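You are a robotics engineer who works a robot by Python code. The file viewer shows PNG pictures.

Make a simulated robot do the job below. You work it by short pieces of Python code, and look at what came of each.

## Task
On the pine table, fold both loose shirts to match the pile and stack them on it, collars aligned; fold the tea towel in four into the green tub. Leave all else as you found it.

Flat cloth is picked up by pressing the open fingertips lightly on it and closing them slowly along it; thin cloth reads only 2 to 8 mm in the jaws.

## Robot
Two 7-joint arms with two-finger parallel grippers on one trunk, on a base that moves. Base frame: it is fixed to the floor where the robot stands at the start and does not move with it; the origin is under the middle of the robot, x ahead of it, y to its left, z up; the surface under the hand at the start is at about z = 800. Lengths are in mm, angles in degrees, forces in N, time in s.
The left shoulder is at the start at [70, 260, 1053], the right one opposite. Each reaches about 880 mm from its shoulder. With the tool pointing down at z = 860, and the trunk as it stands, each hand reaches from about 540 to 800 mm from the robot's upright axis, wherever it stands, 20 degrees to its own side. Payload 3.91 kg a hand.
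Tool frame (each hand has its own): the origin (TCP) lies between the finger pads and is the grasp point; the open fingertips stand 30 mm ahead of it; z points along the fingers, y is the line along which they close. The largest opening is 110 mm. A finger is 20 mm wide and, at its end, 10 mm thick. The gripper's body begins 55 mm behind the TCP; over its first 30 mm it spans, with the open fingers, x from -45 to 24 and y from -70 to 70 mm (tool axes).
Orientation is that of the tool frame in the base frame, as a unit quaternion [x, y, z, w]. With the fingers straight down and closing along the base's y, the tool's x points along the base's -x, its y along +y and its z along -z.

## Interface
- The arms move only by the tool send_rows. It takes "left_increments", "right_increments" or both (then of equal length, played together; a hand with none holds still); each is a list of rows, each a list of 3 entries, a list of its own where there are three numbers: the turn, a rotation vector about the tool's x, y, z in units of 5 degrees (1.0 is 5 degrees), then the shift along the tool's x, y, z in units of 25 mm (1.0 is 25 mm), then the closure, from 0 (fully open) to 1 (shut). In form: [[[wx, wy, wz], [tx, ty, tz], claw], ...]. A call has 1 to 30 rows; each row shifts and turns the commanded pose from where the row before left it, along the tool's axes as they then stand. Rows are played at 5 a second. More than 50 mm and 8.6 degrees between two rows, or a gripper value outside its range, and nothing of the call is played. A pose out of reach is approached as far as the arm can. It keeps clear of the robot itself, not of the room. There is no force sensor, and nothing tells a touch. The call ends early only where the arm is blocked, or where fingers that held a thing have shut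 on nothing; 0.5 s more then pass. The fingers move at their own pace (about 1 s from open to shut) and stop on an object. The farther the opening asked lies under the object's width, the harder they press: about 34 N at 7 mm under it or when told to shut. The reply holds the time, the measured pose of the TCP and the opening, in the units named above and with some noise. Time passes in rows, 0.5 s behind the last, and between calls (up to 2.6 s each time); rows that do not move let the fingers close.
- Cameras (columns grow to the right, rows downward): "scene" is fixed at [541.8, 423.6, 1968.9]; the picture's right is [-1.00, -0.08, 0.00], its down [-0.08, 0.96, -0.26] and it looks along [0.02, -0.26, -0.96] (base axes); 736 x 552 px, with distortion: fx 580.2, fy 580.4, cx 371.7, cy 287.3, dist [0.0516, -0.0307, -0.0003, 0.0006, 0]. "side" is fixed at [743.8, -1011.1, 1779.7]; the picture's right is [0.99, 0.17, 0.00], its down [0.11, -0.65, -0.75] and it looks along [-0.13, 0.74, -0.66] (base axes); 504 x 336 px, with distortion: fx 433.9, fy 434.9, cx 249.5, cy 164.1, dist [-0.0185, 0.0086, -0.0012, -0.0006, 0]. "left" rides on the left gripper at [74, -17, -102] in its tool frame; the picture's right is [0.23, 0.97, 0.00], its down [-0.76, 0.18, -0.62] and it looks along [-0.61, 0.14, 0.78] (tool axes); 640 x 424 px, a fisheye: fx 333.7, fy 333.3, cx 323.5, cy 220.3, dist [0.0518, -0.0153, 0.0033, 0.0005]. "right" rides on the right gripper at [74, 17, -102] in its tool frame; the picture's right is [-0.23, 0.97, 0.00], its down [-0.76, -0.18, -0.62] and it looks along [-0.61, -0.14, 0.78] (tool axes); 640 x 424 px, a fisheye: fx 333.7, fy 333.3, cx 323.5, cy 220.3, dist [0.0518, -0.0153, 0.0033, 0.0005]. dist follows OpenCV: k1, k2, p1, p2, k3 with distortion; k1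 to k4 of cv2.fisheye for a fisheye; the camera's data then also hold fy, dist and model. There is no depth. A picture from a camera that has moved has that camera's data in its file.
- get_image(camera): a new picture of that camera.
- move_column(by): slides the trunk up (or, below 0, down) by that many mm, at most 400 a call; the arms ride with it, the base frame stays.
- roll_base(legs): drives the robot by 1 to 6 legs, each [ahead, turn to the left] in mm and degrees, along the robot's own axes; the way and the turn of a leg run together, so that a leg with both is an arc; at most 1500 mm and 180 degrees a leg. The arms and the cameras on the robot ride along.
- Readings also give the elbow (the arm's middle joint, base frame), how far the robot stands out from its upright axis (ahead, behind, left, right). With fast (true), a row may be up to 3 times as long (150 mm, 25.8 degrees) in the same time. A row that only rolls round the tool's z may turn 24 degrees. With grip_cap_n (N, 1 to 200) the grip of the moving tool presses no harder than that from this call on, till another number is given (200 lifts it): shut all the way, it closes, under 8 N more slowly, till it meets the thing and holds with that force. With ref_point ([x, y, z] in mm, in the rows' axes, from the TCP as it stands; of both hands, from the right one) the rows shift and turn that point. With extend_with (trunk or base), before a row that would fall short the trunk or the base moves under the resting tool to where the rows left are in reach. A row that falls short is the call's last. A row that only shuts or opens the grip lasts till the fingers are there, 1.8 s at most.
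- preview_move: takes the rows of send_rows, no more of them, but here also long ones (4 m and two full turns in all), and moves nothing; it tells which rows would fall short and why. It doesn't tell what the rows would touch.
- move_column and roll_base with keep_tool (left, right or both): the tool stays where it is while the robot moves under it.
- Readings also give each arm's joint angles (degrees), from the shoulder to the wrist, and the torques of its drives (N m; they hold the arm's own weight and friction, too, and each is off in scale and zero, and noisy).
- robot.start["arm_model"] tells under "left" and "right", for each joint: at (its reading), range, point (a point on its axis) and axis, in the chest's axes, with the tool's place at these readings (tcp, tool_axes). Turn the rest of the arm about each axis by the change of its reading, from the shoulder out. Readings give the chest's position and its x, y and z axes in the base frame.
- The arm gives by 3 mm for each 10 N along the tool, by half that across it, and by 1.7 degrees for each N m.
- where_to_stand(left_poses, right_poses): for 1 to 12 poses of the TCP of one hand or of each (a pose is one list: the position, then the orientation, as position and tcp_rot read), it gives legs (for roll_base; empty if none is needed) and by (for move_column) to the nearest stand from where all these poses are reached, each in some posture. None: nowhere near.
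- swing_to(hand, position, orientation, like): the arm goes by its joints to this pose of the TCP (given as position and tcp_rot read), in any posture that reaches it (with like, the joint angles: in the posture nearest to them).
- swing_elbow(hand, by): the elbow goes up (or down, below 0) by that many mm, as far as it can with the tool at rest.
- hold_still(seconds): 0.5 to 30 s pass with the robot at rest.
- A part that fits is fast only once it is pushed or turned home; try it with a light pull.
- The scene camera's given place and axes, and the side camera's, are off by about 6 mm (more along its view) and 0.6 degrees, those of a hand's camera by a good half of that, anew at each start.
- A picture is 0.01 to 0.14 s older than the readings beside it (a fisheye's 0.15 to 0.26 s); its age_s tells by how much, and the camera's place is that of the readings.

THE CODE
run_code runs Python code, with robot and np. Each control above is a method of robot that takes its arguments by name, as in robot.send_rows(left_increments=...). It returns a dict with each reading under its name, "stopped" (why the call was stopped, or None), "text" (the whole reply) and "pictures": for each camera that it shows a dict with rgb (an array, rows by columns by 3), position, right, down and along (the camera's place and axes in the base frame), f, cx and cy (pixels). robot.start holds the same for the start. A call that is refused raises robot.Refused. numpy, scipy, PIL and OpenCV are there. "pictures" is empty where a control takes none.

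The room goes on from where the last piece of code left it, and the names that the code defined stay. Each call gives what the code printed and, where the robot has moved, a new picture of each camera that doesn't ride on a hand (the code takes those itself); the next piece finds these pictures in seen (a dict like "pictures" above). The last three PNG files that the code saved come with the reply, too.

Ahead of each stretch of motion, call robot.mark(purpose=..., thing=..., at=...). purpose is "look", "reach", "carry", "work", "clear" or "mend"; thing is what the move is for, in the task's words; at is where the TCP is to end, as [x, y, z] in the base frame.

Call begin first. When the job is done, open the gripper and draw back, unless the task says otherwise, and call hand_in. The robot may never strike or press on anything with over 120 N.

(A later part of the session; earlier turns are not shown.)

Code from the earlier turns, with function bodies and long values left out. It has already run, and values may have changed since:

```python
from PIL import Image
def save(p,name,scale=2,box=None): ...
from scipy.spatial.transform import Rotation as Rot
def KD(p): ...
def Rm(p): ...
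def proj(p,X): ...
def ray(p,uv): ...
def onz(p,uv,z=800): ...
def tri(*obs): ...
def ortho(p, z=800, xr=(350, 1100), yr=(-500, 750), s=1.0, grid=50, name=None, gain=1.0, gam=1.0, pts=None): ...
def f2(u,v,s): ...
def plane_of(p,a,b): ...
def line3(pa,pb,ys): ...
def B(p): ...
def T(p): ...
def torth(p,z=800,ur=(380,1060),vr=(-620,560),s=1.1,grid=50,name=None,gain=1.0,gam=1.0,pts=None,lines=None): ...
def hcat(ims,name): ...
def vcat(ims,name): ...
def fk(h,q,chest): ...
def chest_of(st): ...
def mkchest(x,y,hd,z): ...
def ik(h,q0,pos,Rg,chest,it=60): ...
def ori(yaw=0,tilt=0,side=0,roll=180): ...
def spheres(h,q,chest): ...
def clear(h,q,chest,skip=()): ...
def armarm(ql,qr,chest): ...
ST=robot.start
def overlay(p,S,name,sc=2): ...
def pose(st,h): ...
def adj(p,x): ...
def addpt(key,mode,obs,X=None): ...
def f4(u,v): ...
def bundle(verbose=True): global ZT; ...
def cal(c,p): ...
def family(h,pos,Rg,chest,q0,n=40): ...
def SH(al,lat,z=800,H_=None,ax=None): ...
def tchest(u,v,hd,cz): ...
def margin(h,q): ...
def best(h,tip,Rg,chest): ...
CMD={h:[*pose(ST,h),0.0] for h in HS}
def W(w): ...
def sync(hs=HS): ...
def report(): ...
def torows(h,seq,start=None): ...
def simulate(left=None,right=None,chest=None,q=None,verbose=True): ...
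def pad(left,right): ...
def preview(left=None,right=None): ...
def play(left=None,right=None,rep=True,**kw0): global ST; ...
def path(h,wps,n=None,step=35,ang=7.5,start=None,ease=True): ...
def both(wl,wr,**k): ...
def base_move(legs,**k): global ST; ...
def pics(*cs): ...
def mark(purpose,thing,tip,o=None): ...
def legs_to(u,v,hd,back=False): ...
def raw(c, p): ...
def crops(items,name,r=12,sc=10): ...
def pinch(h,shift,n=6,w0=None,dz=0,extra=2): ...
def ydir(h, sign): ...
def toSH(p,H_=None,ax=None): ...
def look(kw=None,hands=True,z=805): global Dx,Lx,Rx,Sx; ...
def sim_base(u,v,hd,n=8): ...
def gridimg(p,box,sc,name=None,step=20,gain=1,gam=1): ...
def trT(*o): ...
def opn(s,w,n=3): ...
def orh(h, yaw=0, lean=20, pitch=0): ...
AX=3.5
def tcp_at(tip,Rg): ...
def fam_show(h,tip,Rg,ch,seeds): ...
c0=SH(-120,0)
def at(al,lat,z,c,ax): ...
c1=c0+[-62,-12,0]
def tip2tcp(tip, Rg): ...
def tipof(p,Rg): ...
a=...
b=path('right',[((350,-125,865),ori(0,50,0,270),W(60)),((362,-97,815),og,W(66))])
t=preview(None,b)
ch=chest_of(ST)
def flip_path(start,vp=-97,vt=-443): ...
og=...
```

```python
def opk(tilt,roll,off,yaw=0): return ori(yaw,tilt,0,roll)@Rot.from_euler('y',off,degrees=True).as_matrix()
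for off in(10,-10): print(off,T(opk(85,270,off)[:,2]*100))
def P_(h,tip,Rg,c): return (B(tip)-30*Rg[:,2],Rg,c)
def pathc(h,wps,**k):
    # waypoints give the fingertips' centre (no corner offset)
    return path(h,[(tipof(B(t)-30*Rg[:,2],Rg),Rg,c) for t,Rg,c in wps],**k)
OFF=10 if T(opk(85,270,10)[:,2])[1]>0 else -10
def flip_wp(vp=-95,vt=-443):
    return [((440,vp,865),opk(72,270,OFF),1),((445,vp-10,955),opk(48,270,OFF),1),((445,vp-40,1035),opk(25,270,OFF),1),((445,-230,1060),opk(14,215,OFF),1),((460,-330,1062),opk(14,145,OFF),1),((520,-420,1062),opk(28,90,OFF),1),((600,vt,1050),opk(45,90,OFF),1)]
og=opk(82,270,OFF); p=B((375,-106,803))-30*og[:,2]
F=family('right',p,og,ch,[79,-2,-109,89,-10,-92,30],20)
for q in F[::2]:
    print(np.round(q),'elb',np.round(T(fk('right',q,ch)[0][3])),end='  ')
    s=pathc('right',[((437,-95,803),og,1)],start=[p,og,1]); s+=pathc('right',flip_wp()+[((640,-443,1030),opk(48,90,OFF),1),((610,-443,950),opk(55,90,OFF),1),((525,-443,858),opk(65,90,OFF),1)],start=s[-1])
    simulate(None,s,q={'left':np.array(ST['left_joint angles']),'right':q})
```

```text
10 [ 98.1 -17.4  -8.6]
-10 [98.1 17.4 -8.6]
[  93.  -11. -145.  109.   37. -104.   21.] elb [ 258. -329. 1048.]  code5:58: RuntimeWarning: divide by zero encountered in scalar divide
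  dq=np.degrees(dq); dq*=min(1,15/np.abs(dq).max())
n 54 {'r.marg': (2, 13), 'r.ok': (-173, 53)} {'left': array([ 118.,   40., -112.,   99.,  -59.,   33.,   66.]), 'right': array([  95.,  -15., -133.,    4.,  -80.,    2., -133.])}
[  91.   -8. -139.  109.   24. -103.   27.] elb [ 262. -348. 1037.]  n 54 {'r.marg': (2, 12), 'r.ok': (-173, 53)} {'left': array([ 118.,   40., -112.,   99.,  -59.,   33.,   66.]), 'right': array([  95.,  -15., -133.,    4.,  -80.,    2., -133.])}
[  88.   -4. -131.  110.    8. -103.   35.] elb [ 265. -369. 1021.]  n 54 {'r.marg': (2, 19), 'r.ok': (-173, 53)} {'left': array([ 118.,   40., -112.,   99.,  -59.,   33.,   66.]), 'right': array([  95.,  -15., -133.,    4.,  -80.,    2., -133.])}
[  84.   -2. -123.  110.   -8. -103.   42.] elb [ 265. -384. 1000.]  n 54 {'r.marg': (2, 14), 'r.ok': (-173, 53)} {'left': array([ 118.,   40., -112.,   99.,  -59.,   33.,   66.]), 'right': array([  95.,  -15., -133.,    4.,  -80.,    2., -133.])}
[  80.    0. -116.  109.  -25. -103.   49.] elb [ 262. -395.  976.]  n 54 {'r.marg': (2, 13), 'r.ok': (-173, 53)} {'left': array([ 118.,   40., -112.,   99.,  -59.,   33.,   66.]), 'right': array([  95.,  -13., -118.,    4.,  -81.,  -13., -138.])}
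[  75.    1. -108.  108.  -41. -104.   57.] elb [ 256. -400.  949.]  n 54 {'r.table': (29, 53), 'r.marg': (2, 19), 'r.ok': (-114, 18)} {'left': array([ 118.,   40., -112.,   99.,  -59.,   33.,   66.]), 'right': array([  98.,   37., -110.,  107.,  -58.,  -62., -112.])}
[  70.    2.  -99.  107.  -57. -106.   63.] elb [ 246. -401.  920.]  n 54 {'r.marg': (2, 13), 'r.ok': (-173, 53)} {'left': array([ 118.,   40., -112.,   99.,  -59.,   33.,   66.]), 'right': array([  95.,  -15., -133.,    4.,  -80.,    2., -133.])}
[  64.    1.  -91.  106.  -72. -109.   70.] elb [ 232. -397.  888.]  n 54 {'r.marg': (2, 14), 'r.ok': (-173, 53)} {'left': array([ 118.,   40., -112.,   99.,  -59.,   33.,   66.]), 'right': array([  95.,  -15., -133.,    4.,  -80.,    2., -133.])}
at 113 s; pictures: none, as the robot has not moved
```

```python
import warnings; warnings.filterwarnings('ignore')
def chk(wps,ch,h='right',q7=None):
    for t,Rg,c in wps:
        p=B(t)-30*Rg[:,2]; got=False
        for q0 in([100,10,-120,90,-40,-30,0],[80,10,-110,100,-10,-90,30],[110,20,-120,80,-50,10,-100]):
            F=family(h,p,Rg,ch,q0,20)
            if F:
                q=max(F,key=lambda q:margin(h,q).min()); print(t,len(F),np.round(q),round(margin(h,q).min()),'q3 range',round(F[0][2]),round(F[-1][2])); got=True;break
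        if not got: print(t,'none')
chk([((437,-95,803),og,1)]+flip_wp()+[((640,-443,1030),opk(48,90,OFF),1),((610,-443,950),opk(55,90,OFF),1),((525,-443,858),opk(65,90,OFF),1)],ch)
```

```text
(437, -95, 803) 22 [  86.   -2. -121.   99.  -18.  -91.   49.] 21 q3 range -145 -108
(440, -95, 865) 22 [ 72.   8. -91. 105.  -4. -89.   5.] 26 q3 range -112 -72
(445, -105, 955) 11 [ 122.   -3. -111.   97.  -63.  -20.   98.] 20 q3 range -144 -90
(445, -135, 1035) 11 [ 132.   -1. -114.   76.  -60.   23.   83.] 22 q3 range -145 -91
(445, -230, 1060) 7 [ 134.   -5. -134.   55.  -67.   60.    5.] 13 q3 range -145 -129
(460, -330, 1062) none
(520, -420, 1062) 6 [ 134.   14. -129.   70.  -71.   20. -125.] 13 q3 range -145 -116
(600, -443, 1050) 10 [ 127.   19. -125.   69.  -61.   -1. -125.] 22 q3 range -145 -85
(640, -443, 1030) 16 [ 120.   17. -122.   60.  -58.   -5. -130.] 25 q3 range -145 -43
(610, -443, 950) 18 [ 111.   28. -113.   82.  -57.  -31. -124.] 27 q3 range -145 -28
(525, -443, 858) 16 [ 101.   35. -115.  107.  -57.  -61. -109.] 27 q3 range -143 -46
at 113 s; pictures: none, as the robot has not moved
```

```python
def swing_check(h,qg,ch=None,n=10):
    ch=ch or chest_of(ST); q0=np.array(ST[h+'_joint angles']); oh='left' if h=='right' else 'right'
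    for t in np.linspace(0,1,n+1):
        q=q0+(np.array(qg)-q0)*t; _,_,tcp,Rt=fk(h,q,ch); c=clear(h,q,ch)
        aa=armarm(*( (ST[oh+'_joint angles'],q) if h=='right' else (q,ST[oh+'_joint angles'])),ch)
        print(round(t,1),T(tcp+30*Rt[:,2]),'tab',c['table'],'shelf',min(c['shelf'],c['cloths']),'aa',aa)
def swing(h,p,Rg,like):
    global ST
    ST=robot.swing_to(hand=h,position=[float(x) for x in p],orientation=[float(x) for x in Rot.from_matrix(Rg).as_quat()],like=[float(x) for x in like])
    CMD[h][0],CMD[h][1]=np.array(p),Rg; report(); sync([h])
p=B((368,-107,803))-30*og[:,2]
qg,e=ik('right',[88,-4,-131,110,8,-103,35],p,og,ch); print(qg,e); swing_check('right',qg)
```

```text
[  88.    -4.7 -131.4  110.8    7.7 -104.    35. ] 0.000497698030442938
0.0 [ 354.4 -143.   889.5] tab 177 shelf 331 aa 164
0.1 [ 372.7 -112.4  869. ] tab 158 shelf 333 aa 139
0.2 [385.4 -83.9 853.7] tab 140 shelf 341 aa 120
0.3 [393.1 -59.8 843.1] tab 126 shelf 352 aa 102
0.4 [396.9 -41.7 836.2] tab 112 shelf 366 aa 89
0.5 [397.7 -31.2 831.9] tab 105 shelf 382 aa 83
0.6 [396.2 -29.3 828.8] tab 106 shelf 388 aa 84
0.7 [392.8 -36.2 825.5] tab 113 shelf 387 aa 94
0.8 [387.4 -52.  820.7] tab 120 shelf 387 aa 109
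0.9 [379.5 -75.9 813.3] tab 129 shelf 389 aa 130
1.0 [ 368.  -107.1  803.1] tab 140 shelf 393 aa 155
at 113 s; pictures: none, as the robot has not moved
```

```python
og2=opk(76,270,OFF); p=B((352,-112,830))-30*og2[:,2]
qg,e=ik('right',[88,-4,-131,110,8,-103,35],p,og2,ch); print(qg,e); swing_check('right',qg,n=5)
mark('reach','red shirt',(380,-105,790)); swing('right',p,og2,qg)
b=pathc('right',[((368,-107,808),og,W(76)),((388,-104,801),og,W(80))],n=5); simulate(None,b); t=preview(None,b)
if t=='every row is in reach':
    play(None,b); look(dict(ur=(330,800),vr=(-300,100),s=1.6),z=800,hands=False)
```

```text
[  84.9    1.8 -120.   117.8    9.8 -104.5   21.7] 0.0007858720778694526
0.0 [ 354.4 -143.   889.5] tab 177 shelf 331 aa 164
0.2 [377.8 -77.5 863.2] tab 151 shelf 345 aa 115
0.4 [382.5 -31.9 858.1] tab 127 shelf 371 aa 88
0.6 [378.9 -21.4 861.2] tab 126 shelf 391 aa 86
0.8 [371.1 -50.2 855.8] tab 145 shelf 391 aa 111
1.0 [ 351.9 -112.1  830. ] tab 161 shelf 399 aa 154
left tip [355.4  55.4 900.8] err [ 1.  -0.1 -0.7] w 30.7 q [ 118.   40. -112.   99.  -59.   33.   66.] {'shelf': 332, 'cloths': 302, 'tub': 516, 'wall': 593, 'table': 172}
right tip [ 353.2 -116.3  829.8] err [0.4 0.  0.1] w 40.0 q [  84.    2. -118.  118.    6. -104.   23.] {'shelf': 420, 'cloths': 401, 'tub': 430, 'wall': 684, 'table': 162}
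base [-186.7 -171.8] 1.4 chest z 1052.8 aa 155 t 115.9 stopped None
n 5 {'r.marg': (11, 0)} {'left': array([ 118.,   40., -112.,   99.,  -59.,   33.,   66.]), 'right': array([  87.,   -3., -129.,  108.,    3., -100.,   37.])}
preview: every row is in reach
left tip [355.4  55.4 900.7] err [ 1.  -0.  -0.8] w 30.7 q [ 118.   40. -112.   99.  -59.   33.   66.] {'shelf': 332, 'cloths': 302, 'tub': 516, 'wall': 593, 'table': 171}
right tip [ 388.5 -105.9  801.1] err [0.1 0.4 0.1] w 79.6 q [  87.   -3. -129.  108.    3. -101.   37.] {'shelf': 419, 'cloths': 393, 'tub': 428, 'wall': 661, 'table': 120}
base [-186.7 -171.8] 1.4 chest z 1052.8 aa 146 t 117.4 stopped None
at 117 s; pictures: scene, side, a.png, b.png
```

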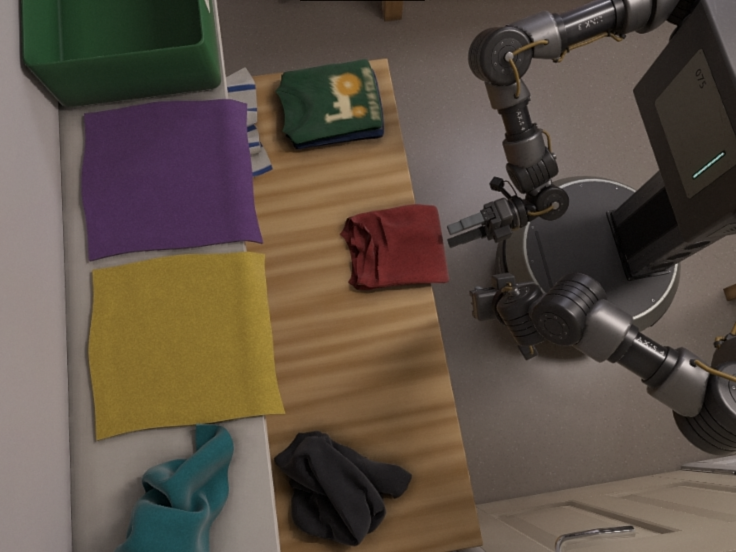

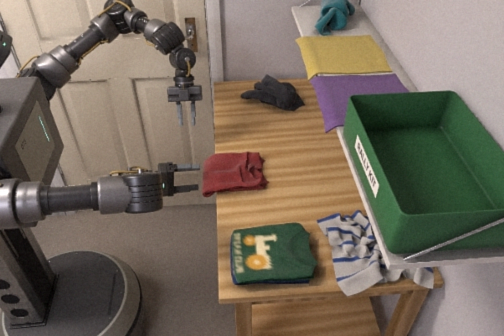

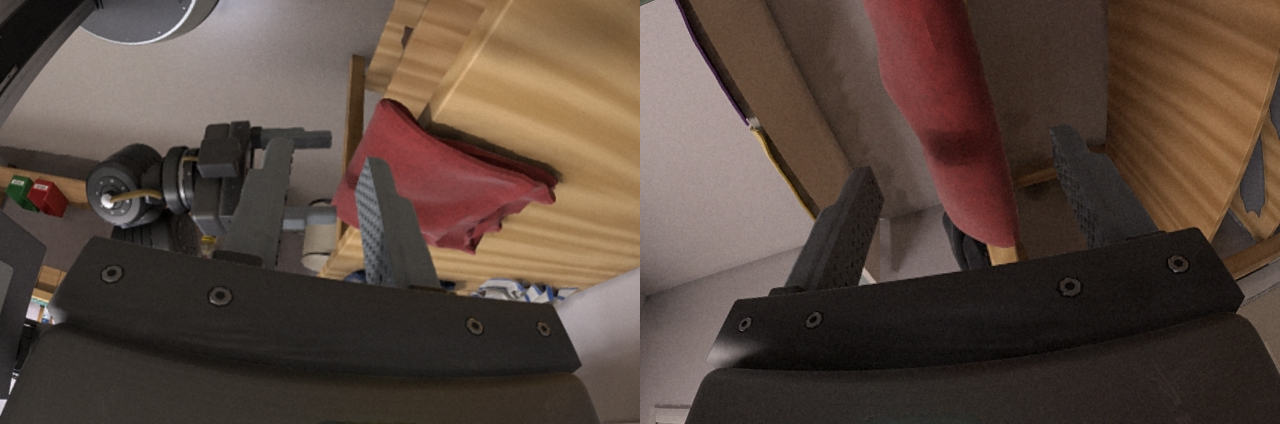

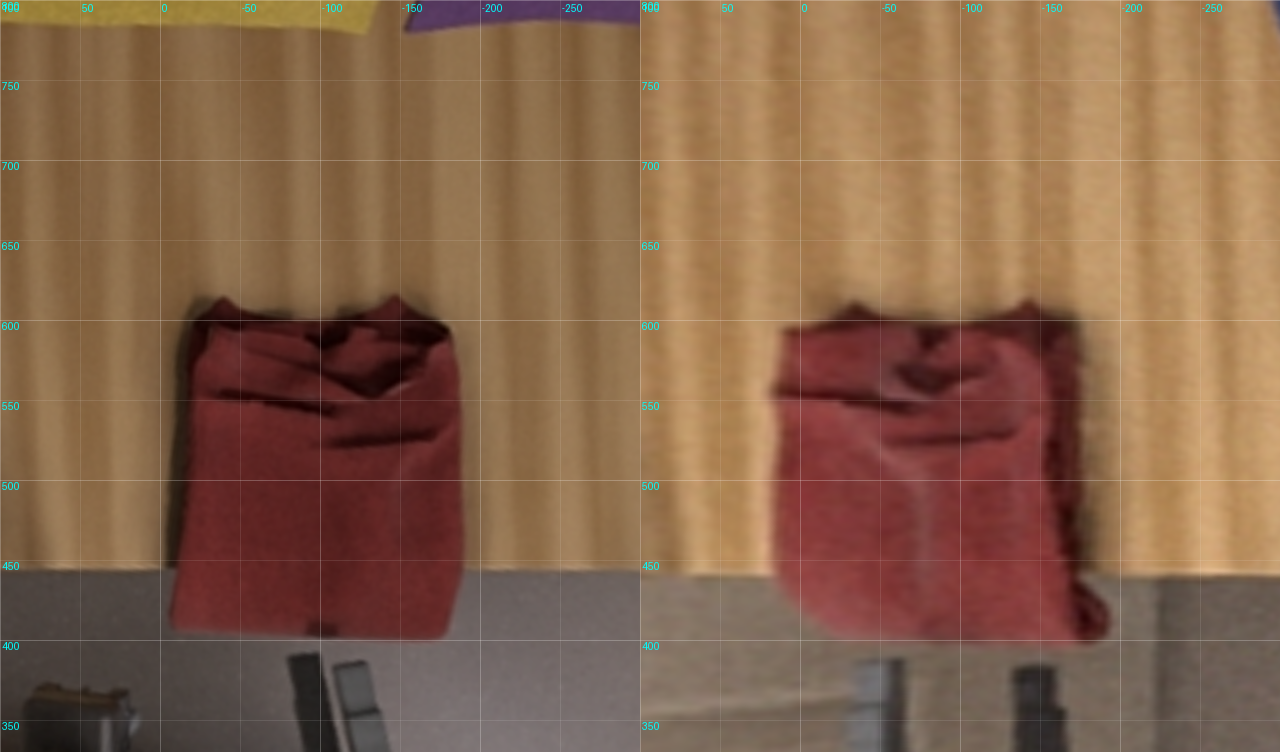

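```python
b=pathc('right',[((434,-96,802),og,W(78))],n=4)
b+=pathc('right',[((436,-96,806),og,W(40)),((438,-95,812),og,W(10))],n=6,start=b[-1]); b+=[(b[-1][0],b[-1][1],1.0)]*2
mark('reach','red shirt',(410,-100,790)); play(None,b)
def flip_wp(vp=-95,vt=-443):
    return [((440,vp,865),opk(72,270,OFF),1),((445,vp-10,955),opk(50,270,OFF),1),((445,vp-40,1035),opk(30,270,OFF),1),((450,-230,1058),opk(26,215,OFF),1),((470,-330,1060),opk(27,145,OFF),1),((530,-420,1062),opk(34,90,OFF),1),((590,vt,1055),opk(45,90,OFF),1)]
s=pathc('right',flip_wp(),step=30); print(len(s)); preview(None,s)
look(dict(ur=(330,800),vr=(-300,100),s=1.6),z=805,hands=False)
```

```text
left tip [355.4  55.5 900.7] err [ 1.   0.  -0.8] w 30.7 q [ 118.   40. -112.   99.  -59.   33.   66.] {'shelf': 332, 'cloths': 302, 'tub': 516, 'wall': 593, 'table': 171}
right tip [438.1 -96.9 811.8] err [-0.2  0.  -0.2] w 8.3 q [  87.   -1. -125.  100.    2.  -92.   34.] {'shelf': 417, 'cloths': 393, 'tub': 426, 'wall': 612, 'table': 73}
base [-186.7 -171.8] 1.4 chest z 1052.8 aa 123 t 120.5 stopped None
42
preview: right hand would fall short: row 8, 9, 10, 11, 12, 13, 14, 15, 16, 17, 18, 19, 20, 21, 22, 23, 24, 25, 26, 27, 28, 29, 30 (row 8: joint 6 at its end (1 is at the shoulder); short by 43.0 mm and 9.0 degrees; another posture of the arm reaches the last pose; with extend_with the robot looks for a place from which the rows are in reach)
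at 121 s; pictures: scene, side, a.png, b.png
```

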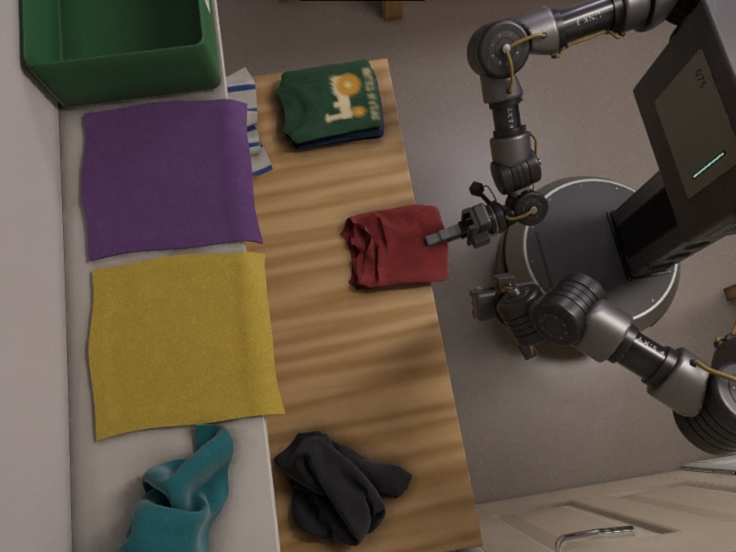

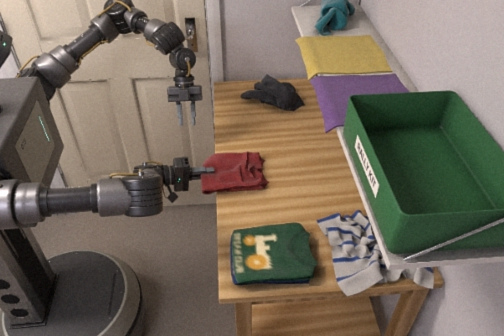

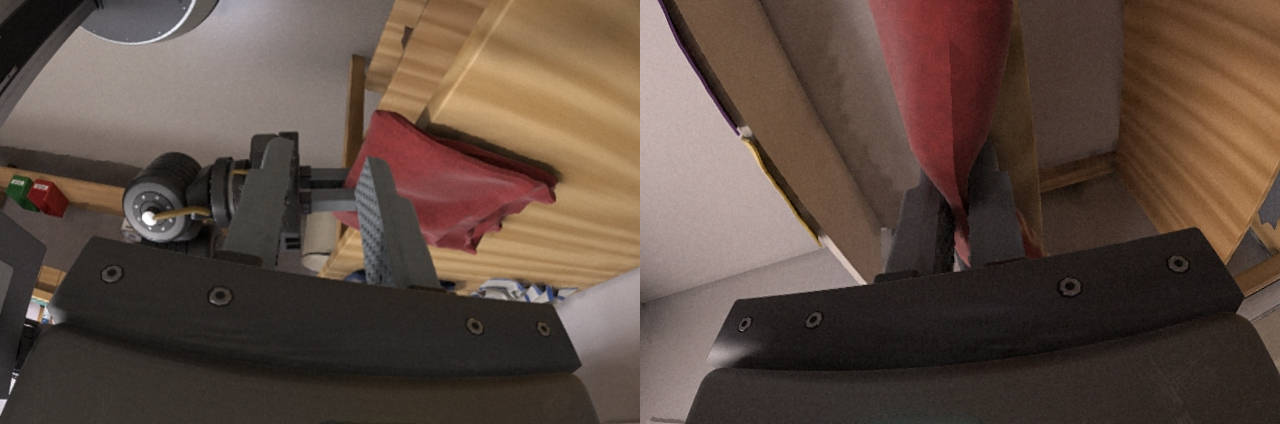

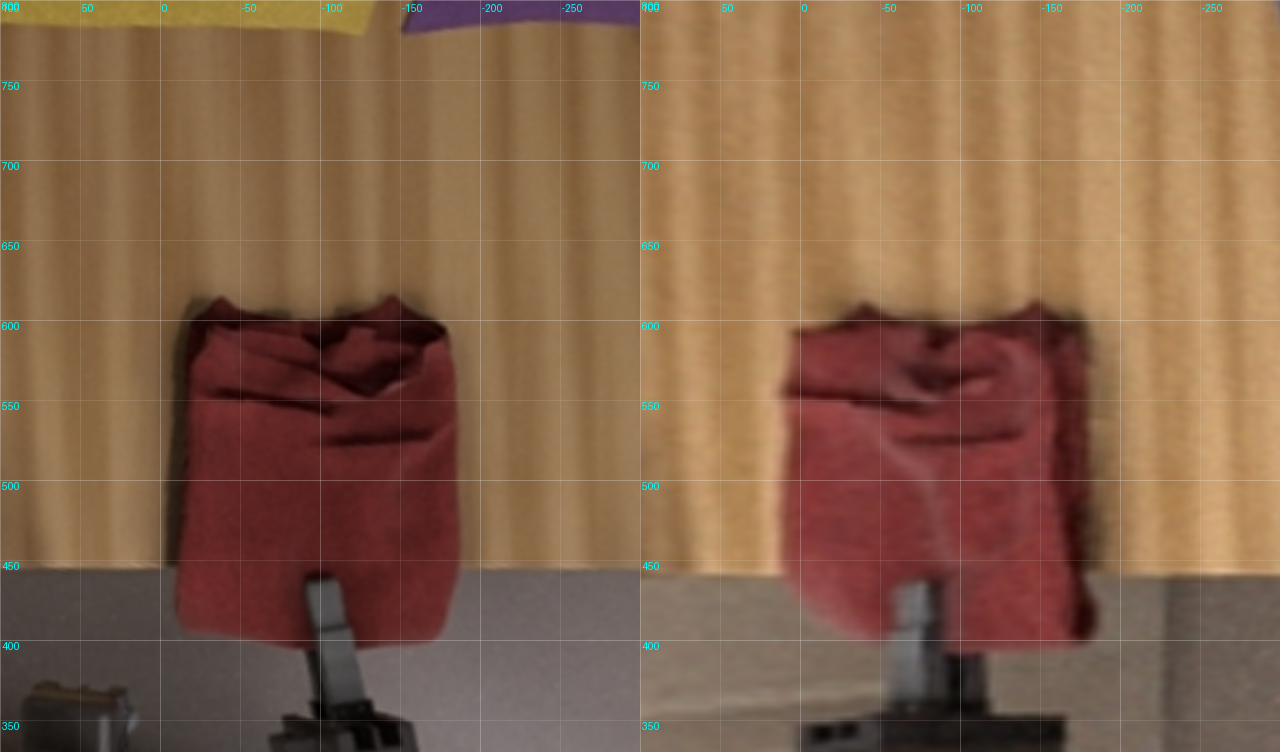

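```python
import io,contextlib
def qprev(l,r):
    with contextlib.redirect_stdout(io.StringIO()): return preview(l,r)
cands={}
for name,wp in {
 'right-early':[((440,-100,865),opk(78,270,OFF),1),((450,-130,950),opk(68,270,OFF),1),((460,-200,1030),opk(55,270,OFF),1),((470,-300,1060),opk(40,270,OFF),1),((490,-380,1060),opk(32,200,OFF),1),((530,-430,1062),opk(36,130,OFF),1),((590,-443,1055),opk(45,90,OFF),1)],
 'fwd':[((460,-97,865),opk(76,270,OFF),1),((510,-100,945),opk(62,270,OFF),1),((540,-120,1020),opk(50,270,OFF),1),((540,-230,1055),opk(40,240,OFF),1),((540,-330,1060),opk(36,170,OFF),1),((560,-420,1062),opk(40,110,OFF),1),((590,-443,1055),opk(45,90,OFF),1)],
 'level':[((440,-97,865),opk(82,270,OFF),1),((460,-110,950),opk(78,270,OFF),1),((490,-160,1030),opk(70,270,OFF),1),((510,-280,1060),opk(52,270,OFF),1),((510,-380,1060),opk(36,220,OFF),1),((540,-430,1062),opk(36,140,OFF),1),((590,-443,1055),opk(45,90,OFF),1)],
 }.items():
    s=pathc('right',wp,step=30); cands[name]=s; print(name,len(s),qprev(None,s)[:260]); simulate(None,s)
```

```text
right-early 44 right hand would fall short: row 9, 10, 11, 12, 13, 14, 15, 16, 17, 18, 19, 20, 21, 22, 23, 24, 25, 26, 27, 28, 29, 30 (row 9: joint 6 at its end (1 is at the shoulder); short by 6.0 mm and 1.0 degrees; another posture of the arm reaches the last pose; with ex
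n 44 {'r.marg': (2, 39), 'r.ok': (-110, 24)} {'left': array([ 118.,   40., -112.,   99.,  -59.,   33.,   66.]), 'right': array([ 115.,   -2., -108.,    5.,  -81.,    4., -166.])}
fwd 40 every row is in reach
n 40 {'r.table': (66, 2), 'r.marg': (2, 12), 'r.ok': (-107, 39)} {'left': array([ 118.,   40., -112.,   99.,  -59.,   33.,   66.]), 'right': array([  85.,    1.,  -11.,   51.,  -75., -112., -164.])}
level 45 right hand would fall short: row 12, 13, 14, 15, 16, 17, 18, 19, 20, 21, 22, 23, 24, 25, 26, 27, 28, 29, 30 (row 12: joint 6 at its end (1 is at the shoulder); short by 12.0 mm and 4.0 degrees; another posture of the arm reaches the last pose; with extend_with
n 45 {'r.marg': (2, 32), 'r.ok': (-97, 44)} {'left': array([ 118.,   40., -112.,   99.,  -59.,   33.,   66.]), 'right': array([  85.,    1.,   -8.,   50.,  -76., -113., -168.])}
at 125 s; pictures: scene, side
```

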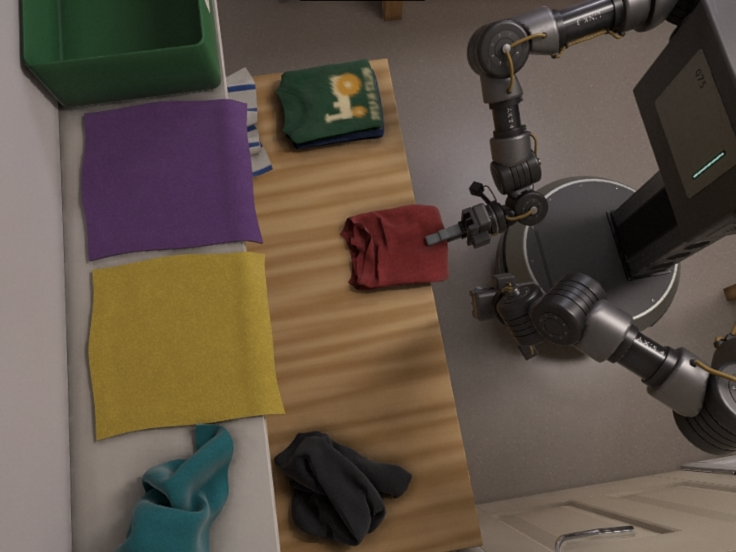

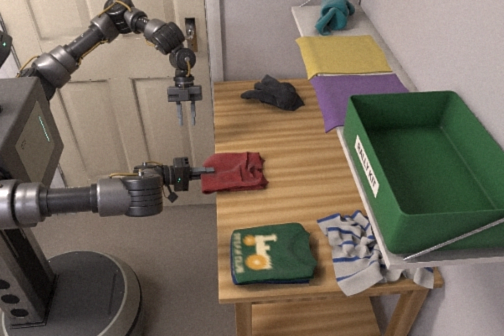

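```python
s=cands['fwd']; k=next(i for i,x in enumerate(s) if T(x[0]+30*x[1][:,2])[2]>1030); print(k)
mark('carry','red shirt',(590,-443,1055)); play(None,s[:k+1])
Lx,Rx,Sx,Dx=pics('left','right','scene','side'); hcat([Image.fromarray(Lx['rgb']),Image.fromarray(Rx['rgb'])],'a.png'); save(Dx,'b.png',4,(150,30,400,240))
print(qprev(None,s[k+1:]))
```

```text
12
left tip [355.4  55.4 900.8] err [ 1.  -0.1 -0.7] w 30.7 q [ 118.   40. -112.   99.  -59.   33.   66.] {'shelf': 332, 'cloths': 302, 'tub': 516, 'wall': 593, 'table': 172}
right tip [ 543.8 -144.7 1035.9] err [-0.7  0.5  0.5] w 7.5 q [  69.  -20.   -5.   77.  -35. -103.  -51.] {'shelf': 222, 'cloths': 192, 'tub': 282, 'wall': 496, 'table': 181}
base [-186.7 -171.8] 1.4 chest z 1052.8 aa 180 t 127.9 stopped None
right hand would fall short: row 4, 5, 6, 7, 8, 9, 10, 11, 12, 13, 14, 15, 16, 17, 18, 19, 20, 21, 22 (row 4: joint 6 at its end (1 is at the shoulder); short by 12.0 mm and 6.0 degrees; another posture of the arm reaches the last pose; with extend_with the robot looks for a place from which the rows are in reach)
at 129 s; pictures: scene, side, a.png, b.png
```

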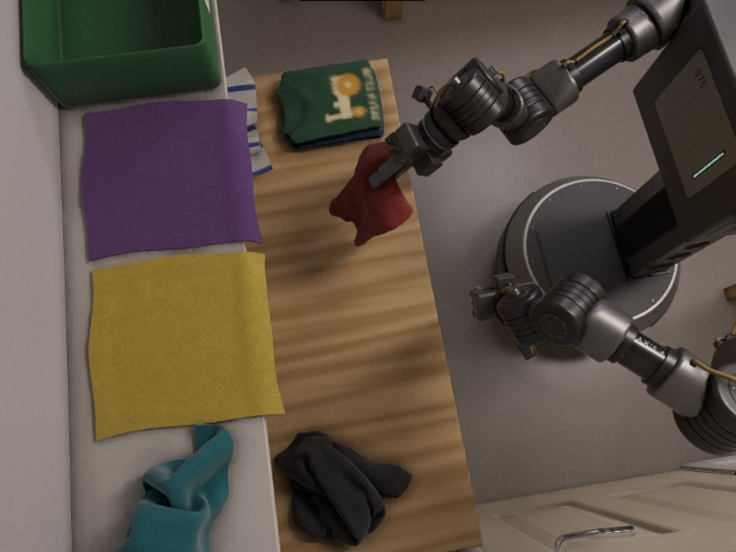

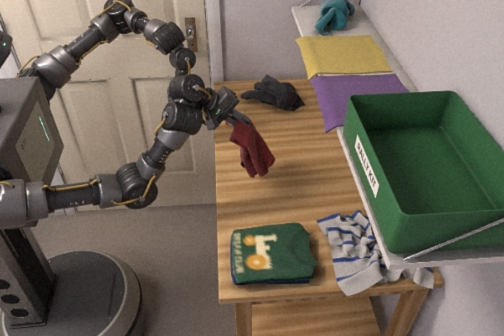

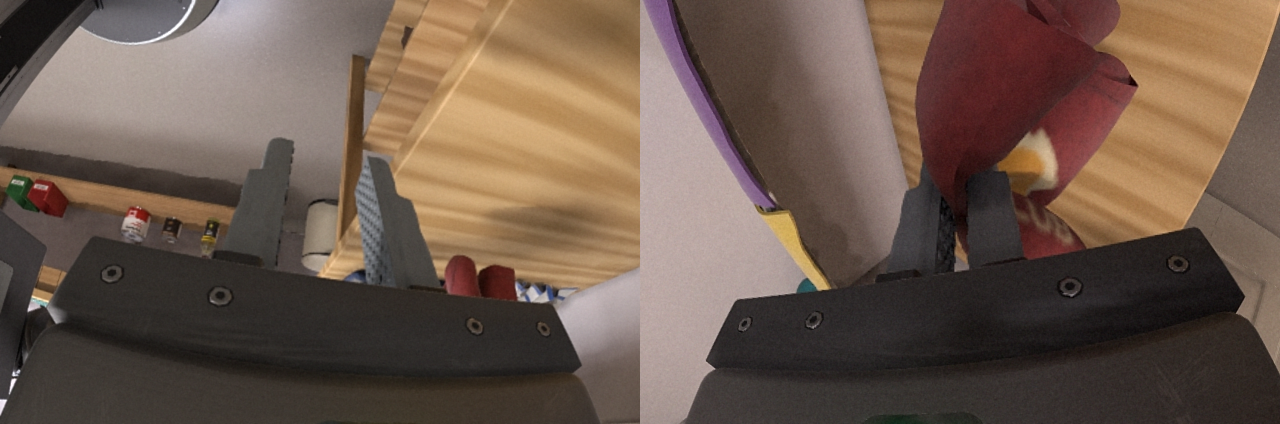

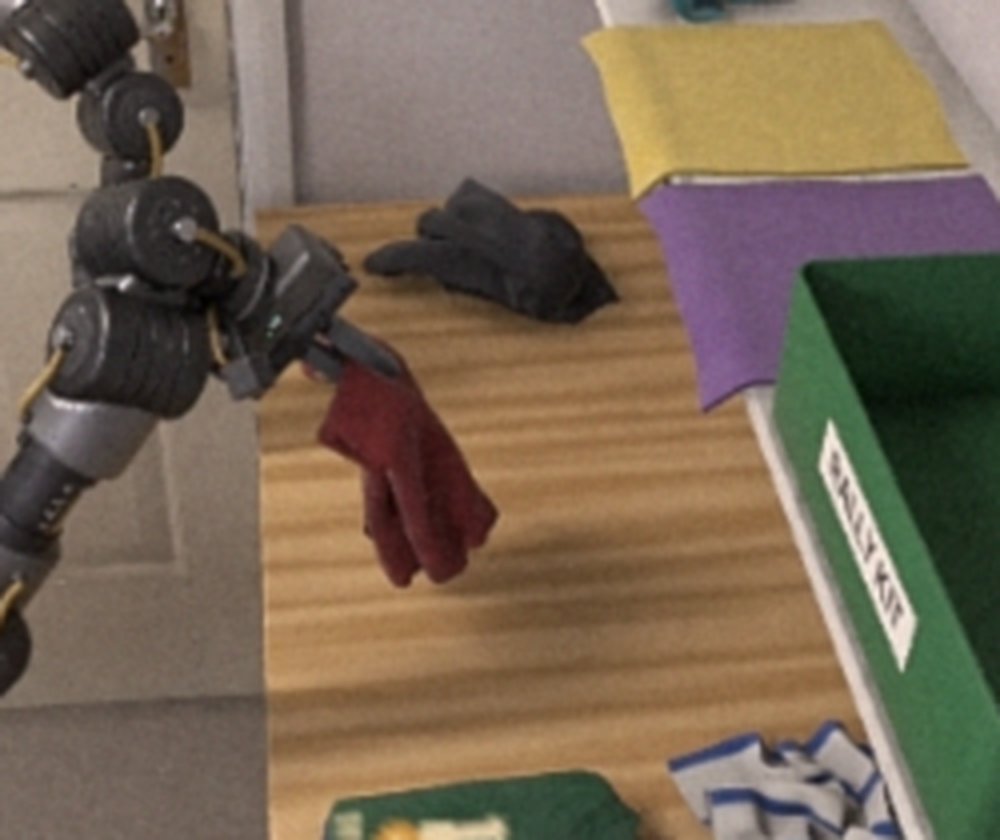

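```python
ch=chest_of(ST); p,Rg=pose(ST,'right')
F=family('right',p,Rg,ch,ST['right_joint angles'],40)
for q in F[::2]: print(np.round(q),np.round(T(fk('right',q,ch)[0][3])))
print(ST['right_elbow'])
```

```text
[  79.  -16.  -40.   64.   80. -107. -135.] [ 245. -296. 1005.]
[  76.  -15.  -37.   70.   66. -105. -123.] [ 244. -302.  987.]
[  73.  -15.  -34.   74.   51. -104. -111.] [ 242. -306.  971.]
[  71.  -15.  -29.   77.   36. -103. -100.] [ 239. -307.  959.]
[  69.  -16.  -24.   79.   20. -103.  -89.] [ 236. -305.  950.]
[  68.  -17.  -19.   79.    4. -102.  -78.] [ 233. -301.  945.]
[  68.  -18.  -14.   79.  -12. -102.  -67.] [ 231. -296.  946.]
[  68.  -20.   -8.   78.  -27. -103.  -56.] [ 230. -290.  950.]
[  69.  -21.   -3.   76.  -41. -103.  -47.] [ 230. -285.  958.]
[293.0, -222.0, 954.0]
at 129 s; pictures: none, as the robot has not moved
```

```python
def rest(t0,d=1):
    r=lambda x:270+d*x
    return [((535,-200,1055),opk(t0+8,r(15),OFF),1),((520,-270,1062),opk(t0,r(65),OFF),1),((520,-350,1064),opk(t0,r(125),OFF),1),((545,-425,1064),opk(t0+4,r(175),OFF),1),((600,-443,1058),opk(t0+12,r(180),OFF),1)]
lay=[((640,-443,1030),opk(48,90,OFF),1),((610,-443,950),opk(55,90,OFF),1),((525,-443,858),opk(65,90,OFF),1)]
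x,y,hd=ST['robot x, y, heading']
for dz in(0,100,200,300):
    q=np.array(ST['right_joint angles'])
    for z in np.linspace(0,dz,10):
        c2=(ch[0]+[0,0,z],ch[1]); q,e=ik('right',q,p,Rg,c2)
    print(dz,np.round(q),round(e*200))
    for t0 in(28,38):
      for d in(1,-1):
        s=pathc('right',rest(t0,d),step=30); print('  ',t0,d,end=' ')
        simulate(None,s+pathc('right',lay,start=s[-1]),chest=c2,q={'left':np.array(ST['left_joint angles']),'right':q})
for t0 in(28,38,45):
    print(t0,qprev(None,pathc('right',rest(t0,1),step=30))[:200])
```

```text
0 [  69.  -21.   -5.   77.  -35. -103.  -51.] 0
   28 1 n 43 {'r.table': (29, 42), 'r.marg': (2, 0), 'r.ok': (-52, 23)} {'left': array([ 118.,   40., -112.,   99.,  -59.,   33.,   66.]), 'right': array([ 40.,  31., -39., 110.,  13., -80., 126.])}
   28 -1 n 41 {'r.table': (29, 40), 'r.marg': (2, 1), 'r.ok': (-90, 27)} {'left': array([ 118.,   40., -112.,   99.,  -59.,   33.,   66.]), 'right': array([  98.,   37., -110.,  107.,  -59.,  -63., -111.])}
   38 1 n 42 {'r.table': (29, 41), 'r.marg': (2, 10), 'r.ok': (-26, 22)} {'left': array([ 118.,   40., -112.,   99.,  -59.,   33.,   66.]), 'right': array([ 40.,  30., -39., 110.,  14., -80., 125.])}
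   38 -1 n 41 {'r.table': (29, 40), 'r.marg': (2, 0), 'r.ok': (-86, 27)} {'left': array([ 118.,   40., -112.,   99.,  -59.,   33.,   66.]), 'right': array([  94.,   38., -103.,  107.,  -60.,  -64., -115.])}
100 [ 58. -15. -13.  81. -36. -95. -46.] 0
   28 1 n 43 {'r.table': (29, 42), 'r.marg': (2, 11), 'r.ok': (-25, 23)} {'left': array([ 118.,   40., -112.,   99.,  -59.,   33.,   66.]), 'right': array([ 34.,  30., -49., 102.,  31., -66., 119.])}
   28 -1 n 41 {'r.table': (29, 40), 'r.marg': (2, 4), 'r.ok': (-96, 28)} {'left': array([ 118.,   40., -112.,   99.,  -59.,   33.,   66.]), 'right': array([  87.,   37., -118.,  102.,  -24.,  -68., -136.])}
   38 1 n 42 {'r.table': (29, 41), 'r.marg': (3, 20)} {'left': array([ 118.,   40., -112.,   99.,  -59.,   33.,   66.]), 'right': array([ 25.,  16., -28., 101.,  35., -61.,  91.])}
   38 -1 n 41 {'r.table': (29, 40), 'r.marg': (2, 4), 'r.ok': (-103, 27)} {'left': array([ 118.,   40., -112.,   99.,  -59.,   33.,   66.]), 'right': array([  83.,   40., -111.,  102.,  -20.,  -69., -145.])}
200 [ 50.  -7. -26.  81. -33. -83. -39.] 0
   28 1 n 43 {'r.table': (29, 42), 'r.marg': (5, 24)} {'left': array([ 118.,   40., -112.,   99.,  -59.,   33.,   66.]), 'right': array([ 17.,   4., -13.,  89.,  24., -41.,  87.])}
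   28 -1 n 41 {'r.table': (29, 40), 'r.marg': (3, 5), 'r.ok': (-83, 27)} {'left': array([ 118.,   40., -112.,   99.,  -59.,   33.,   66.]), 'right': array([  76.,   33., -125.,   90.,    8.,  -66., -157.])}
   38 1 n 42 {'r.table': (29, 41), 'r.marg': (13, 23)} {'left': array([ 118.,   40., -112.,   99.,  -59.,   33.,   66.]), 'right': array([ 16.,   2., -10.,  89.,  23., -40.,  84.])}
   38 -1 n 41 {'r.table': (29, 40), 'r.marg': (2, 11), 'r.ok': (-48, 25)} {'left': array([ 118.,   40., -112.,   99.,  -59.,   33.,   66.]), 'right': array([  70.,   36., -117.,   90.,   15.,  -65., -170.])}
300 [ 47.  -0. -41.  76. -23. -69. -34.] 0
   28 1 n 43 {'r.table': (29, 42), 'r.marg': (17, 5)} {'left': array([ 118.,   40., -112.,   99.,  -59.,   33.,   66.]), 'right': array([ 16.,  -4.,   1.,  71.,  14., -21.,  81.])}
   28 -1 n 41 {'r.table': (29, 40), 'r.marg': (2, 15), 'r.ok': (-25, 26)} {'left': array([ 118.,   40., -112.,   99.,  -59.,   33.,   66.]), 'right': array([  59.,   28., -119.,   71.,   24.,  -57., -170.])}
   38 1 n 42 {'r.table': (29, 41), 'r.marg': (15, 37)} {'left': array([ 118.,   40., -112.,   99.,  -59.,   33.,   66.]), 'right': array([ 16.,  -8.,   8.,  72.,  11., -20.,  75.])}
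   38 -1 n 41 {'r.table': (29, 40), 'r.marg': (2, 26)} {'left': array([ 118.,   40., -112.,   99.,  -59.,   33.,   66.]), 'right': array([  59.,   28., -119.,   71.,   24.,  -57., -170.])}
28 right hand would fall short: row 8, 9, 10, 11, 12, 13, 14, 15, 16, 17, 18, 19, 20, 21, 22, 23, 24, 25, 26, 27, 28, 29, 30 (row 8: joint 6 at its end (1 is at the shoulder); short by 10.0 mm and 7.0 de
38 right hand would fall short: row 9, 10, 11, 12, 13, 14, 15, 16, 17, 18, 19, 20, 21, 22, 23, 24, 25, 26, 27, 28, 29, 30 (row 9: the arm would meet the robot's body; short by 9.0 mm and 7.0 degrees; ano
45 right hand would fall short: row 9, 10, 11, 12, 13, 14, 15, 16, 17, 18, 19, 20, 21, 22, 23, 24, 25, 26, 27, 28, 29, 30 (row 9: the arm would meet the robot's body; short by 4.0 mm and 3.0 degrees; ano
at 131 s; pictures: scene, side
```

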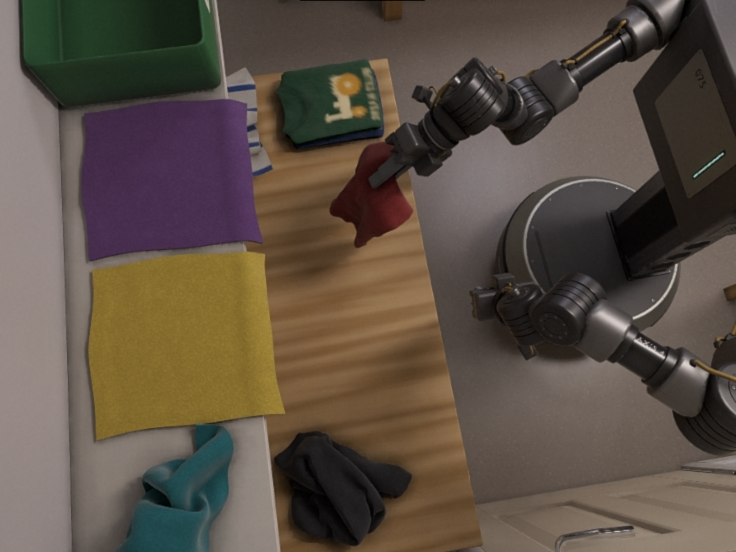

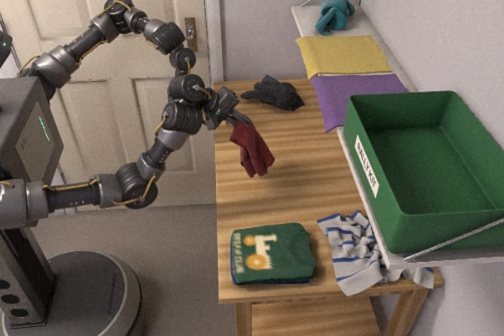

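```python
mark('carry','red shirt',(600,-443,1058))
ST=robot.move_column(by=280,keep_tool='right'); sync(); report()
s=pathc('right',rest(26,1),step=30); simulate(None,s); t=preview(None,s)
if t=='every row is in reach':
    play(None,s)
def hang(box=(150,30,400,280)):
    global Lx,Rx,Sx,Dx
    Lx,Rx,Sx,Dx=pics('left','right','scene','side'); hcat([Image.fromarray(Lx['rgb']),Image.fromarray(Rx['rgb'])],'a.png')
    hcat([gridimg(Sx,(220,0,440,220),3.2),gridimg(Dx,(190,100,370,300),3.5)],'b.png')
hang()
```

```text
left tip [ 355.6   55.9 1179.9] err [0. 0. 0.] w 30.7 q [ 118.   40. -112.   99.  -59.   33.   66.] {'shelf': 351, 'cloths': 323, 'tub': 504, 'wall': 592, 'table': 450}
right tip [ 543.8 -145.  1034.6] err [0. 0. 0.] w 7.5 q [ 47.  -1. -38.  78. -24. -72. -37.] {'shelf': 222, 'cloths': 192, 'tub': 282, 'wall': 496, 'table': 235}
base [-186.7 -171.8] 1.4 chest z 1333.1 aa 177 t 135.7 stopped None
n 33 {'r.marg': (13, 23)} {'left': array([ 118.,   40., -112.,   99.,  -59.,   33.,   66.]), 'right': array([ 48.,   4., -17.,  72.,  36., -83.,  71.])}
preview: every row is in reach
left tip [ 355.4   55.5 1180.6] err [-0.2 -0.4  0.7] w 30.7 q [ 118.   40. -112.   99.  -59.   33.   66.] {'shelf': 351, 'cloths': 323, 'tub': 504, 'wall': 593, 'table': 450}
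right tip [ 602.6 -433.2 1056.6] err [ 1.7 -0.2  0. ] w 7.0 q [ 49.   4. -16.  72.  35. -83.  72.] {'shelf': 150, 'cloths': 167, 'tub': 150, 'wall': 420, 'table': 274}
base [-186.7 -171.8] 1.4 chest z 1333.1 aa 379 t 143.5 stopped None
at 144 s; pictures: scene, side, a.png, b.png
```

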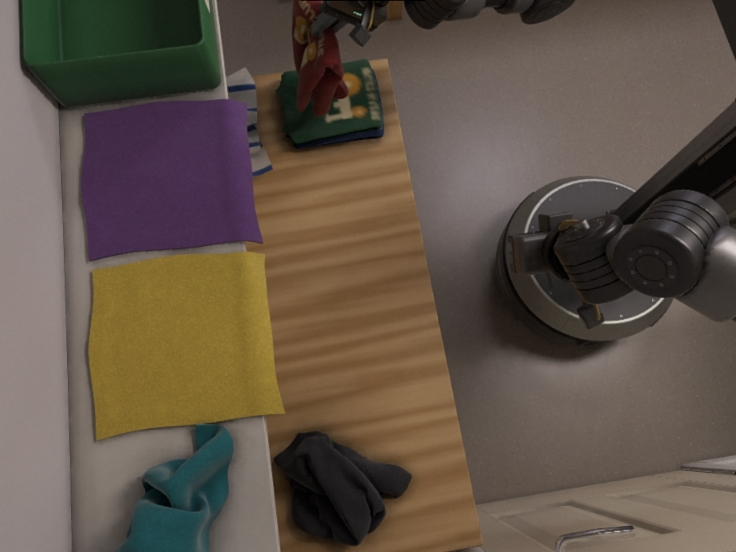

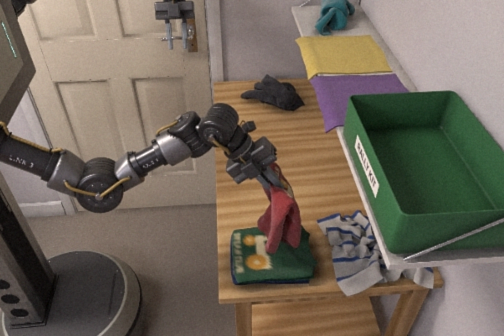

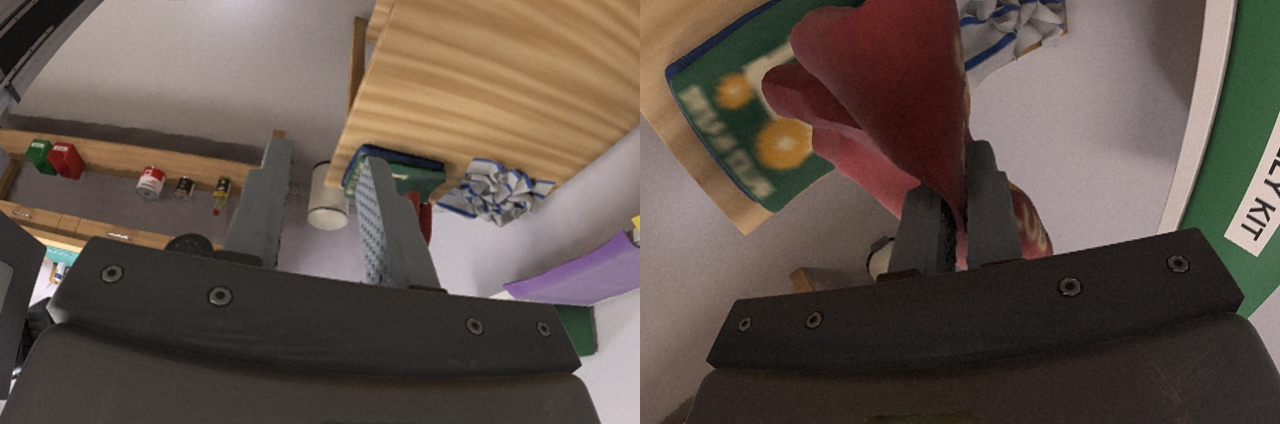

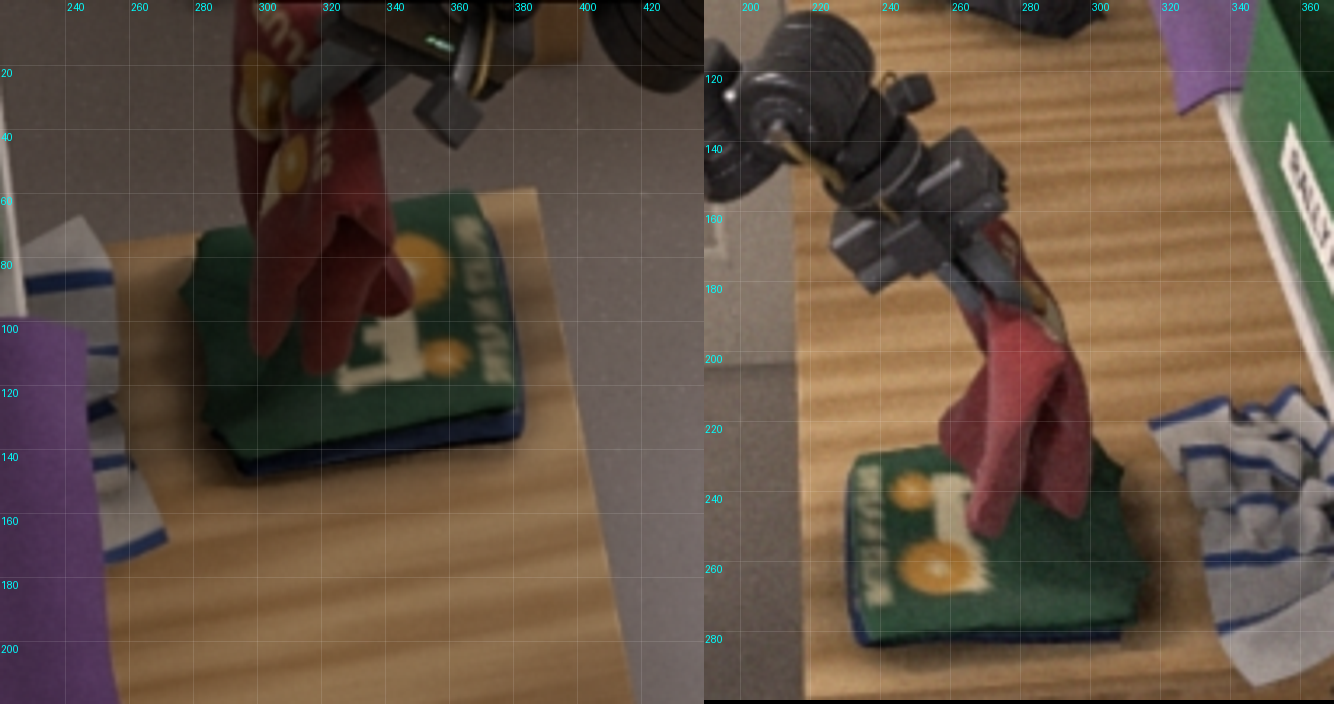

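```python
print(trT((Sx,(318,115)),(Dx,(257,224))))
print(trT((Sx,(347,96)),(Dx,(268,252))))
print(trT((Sx,(318,115)),(Rx,(125,85))))
print(trT((Sx,(301,110)),(Dx,(294,247))))
print(trT((Sx,(326,67)),(Rx,(152,25))))
def epi(pa,uv,pb,zs): 
    return [(z,np.round(T(onz(pa,[uv],z)[0])[:2]),np.round(proj(pb,onz(pa,[uv],z))[0])) for z in zs]
for uv in((318,115),(301,110),(347,96)): print(uv,epi(Sx,uv,Dx,(860,890,920))); print('    R',epi(Sx,uv,Rx,(860,890,920)))
for uv in((268,252),(294,247),(257,224)): print(uv,epi(Dx,uv,Sx,(860,890,920)))
gridimg(Rx,(60,0,440,280),3.2,'a.png',gain=1.5)
```

```text
(array([ 587.4, -384.8,  876.2]), [34.3, 34.3])
(array([ 564.3, -448.7,  837.6]), [12.5, 12.5])
(array([ 589.8, -431.3,  796.6]), [31.5, 31.5])
(array([ 653.1, -433.4,  829.6]), [3.3, 3.3])
(array([ 579.8, -368. , 1047.8]), [16.1, 16.1])
(318, 115) [(860, array([ 621., -397.]), array([282., 230.])), (890, array([ 622., -379.]), array([282., 218.])), (920, array([ 622., -361.]), array([282., 205.]))]
    R [(860, array([ 621., -397.]), array([183.,  30.])), (890, array([ 622., -379.]), array([185.,  10.])), (920, array([ 622., -361.]), array([188., -16.]))]
(301, 110) [(860, array([ 656., -415.]), array([296., 234.])), (890, array([ 655., -396.]), array([295., 222.])), (920, array([ 654., -377.]), array([294., 209.]))]
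    R [(860, array([ 656., -415.]), array([224.,  30.])), (890, array([ 655., -396.]), array([229.,  12.])), (920, array([ 654., -377.]), array([237., -12.]))]
(347, 96) [(860, array([ 553., -433.]), array([259., 242.])), (890, array([ 555., -413.]), array([259., 229.])), (920, array([ 557., -394.]), array([259., 216.]))]
    R [(860, array([ 553., -433.]), array([133., 104.])), (890, array([ 555., -413.]), array([129.,  90.])), (920, array([ 557., -394.]), array([125.,  72.]))]
(268, 252) [(860, array([ 574., -467.]), array([335.,  83.])), (890, array([ 571., -489.]), array([334.,  65.])), (920, array([ 568., -512.]), array([333.,  47.]))]
(294, 247) [(860, array([ 644., -456.]), array([304.,  92.])), (890, array([ 639., -479.]), array([303.,  74.])), (920, array([ 633., -502.]), array([303.,  55.]))]
(257, 224) [(860, array([ 554., -370.]), array([351., 122.])), (890, array([ 552., -395.]), array([350., 103.])), (920, array([ 549., -421.]), array([349.,  84.]))]
at 144 s; pictures: a.png
```

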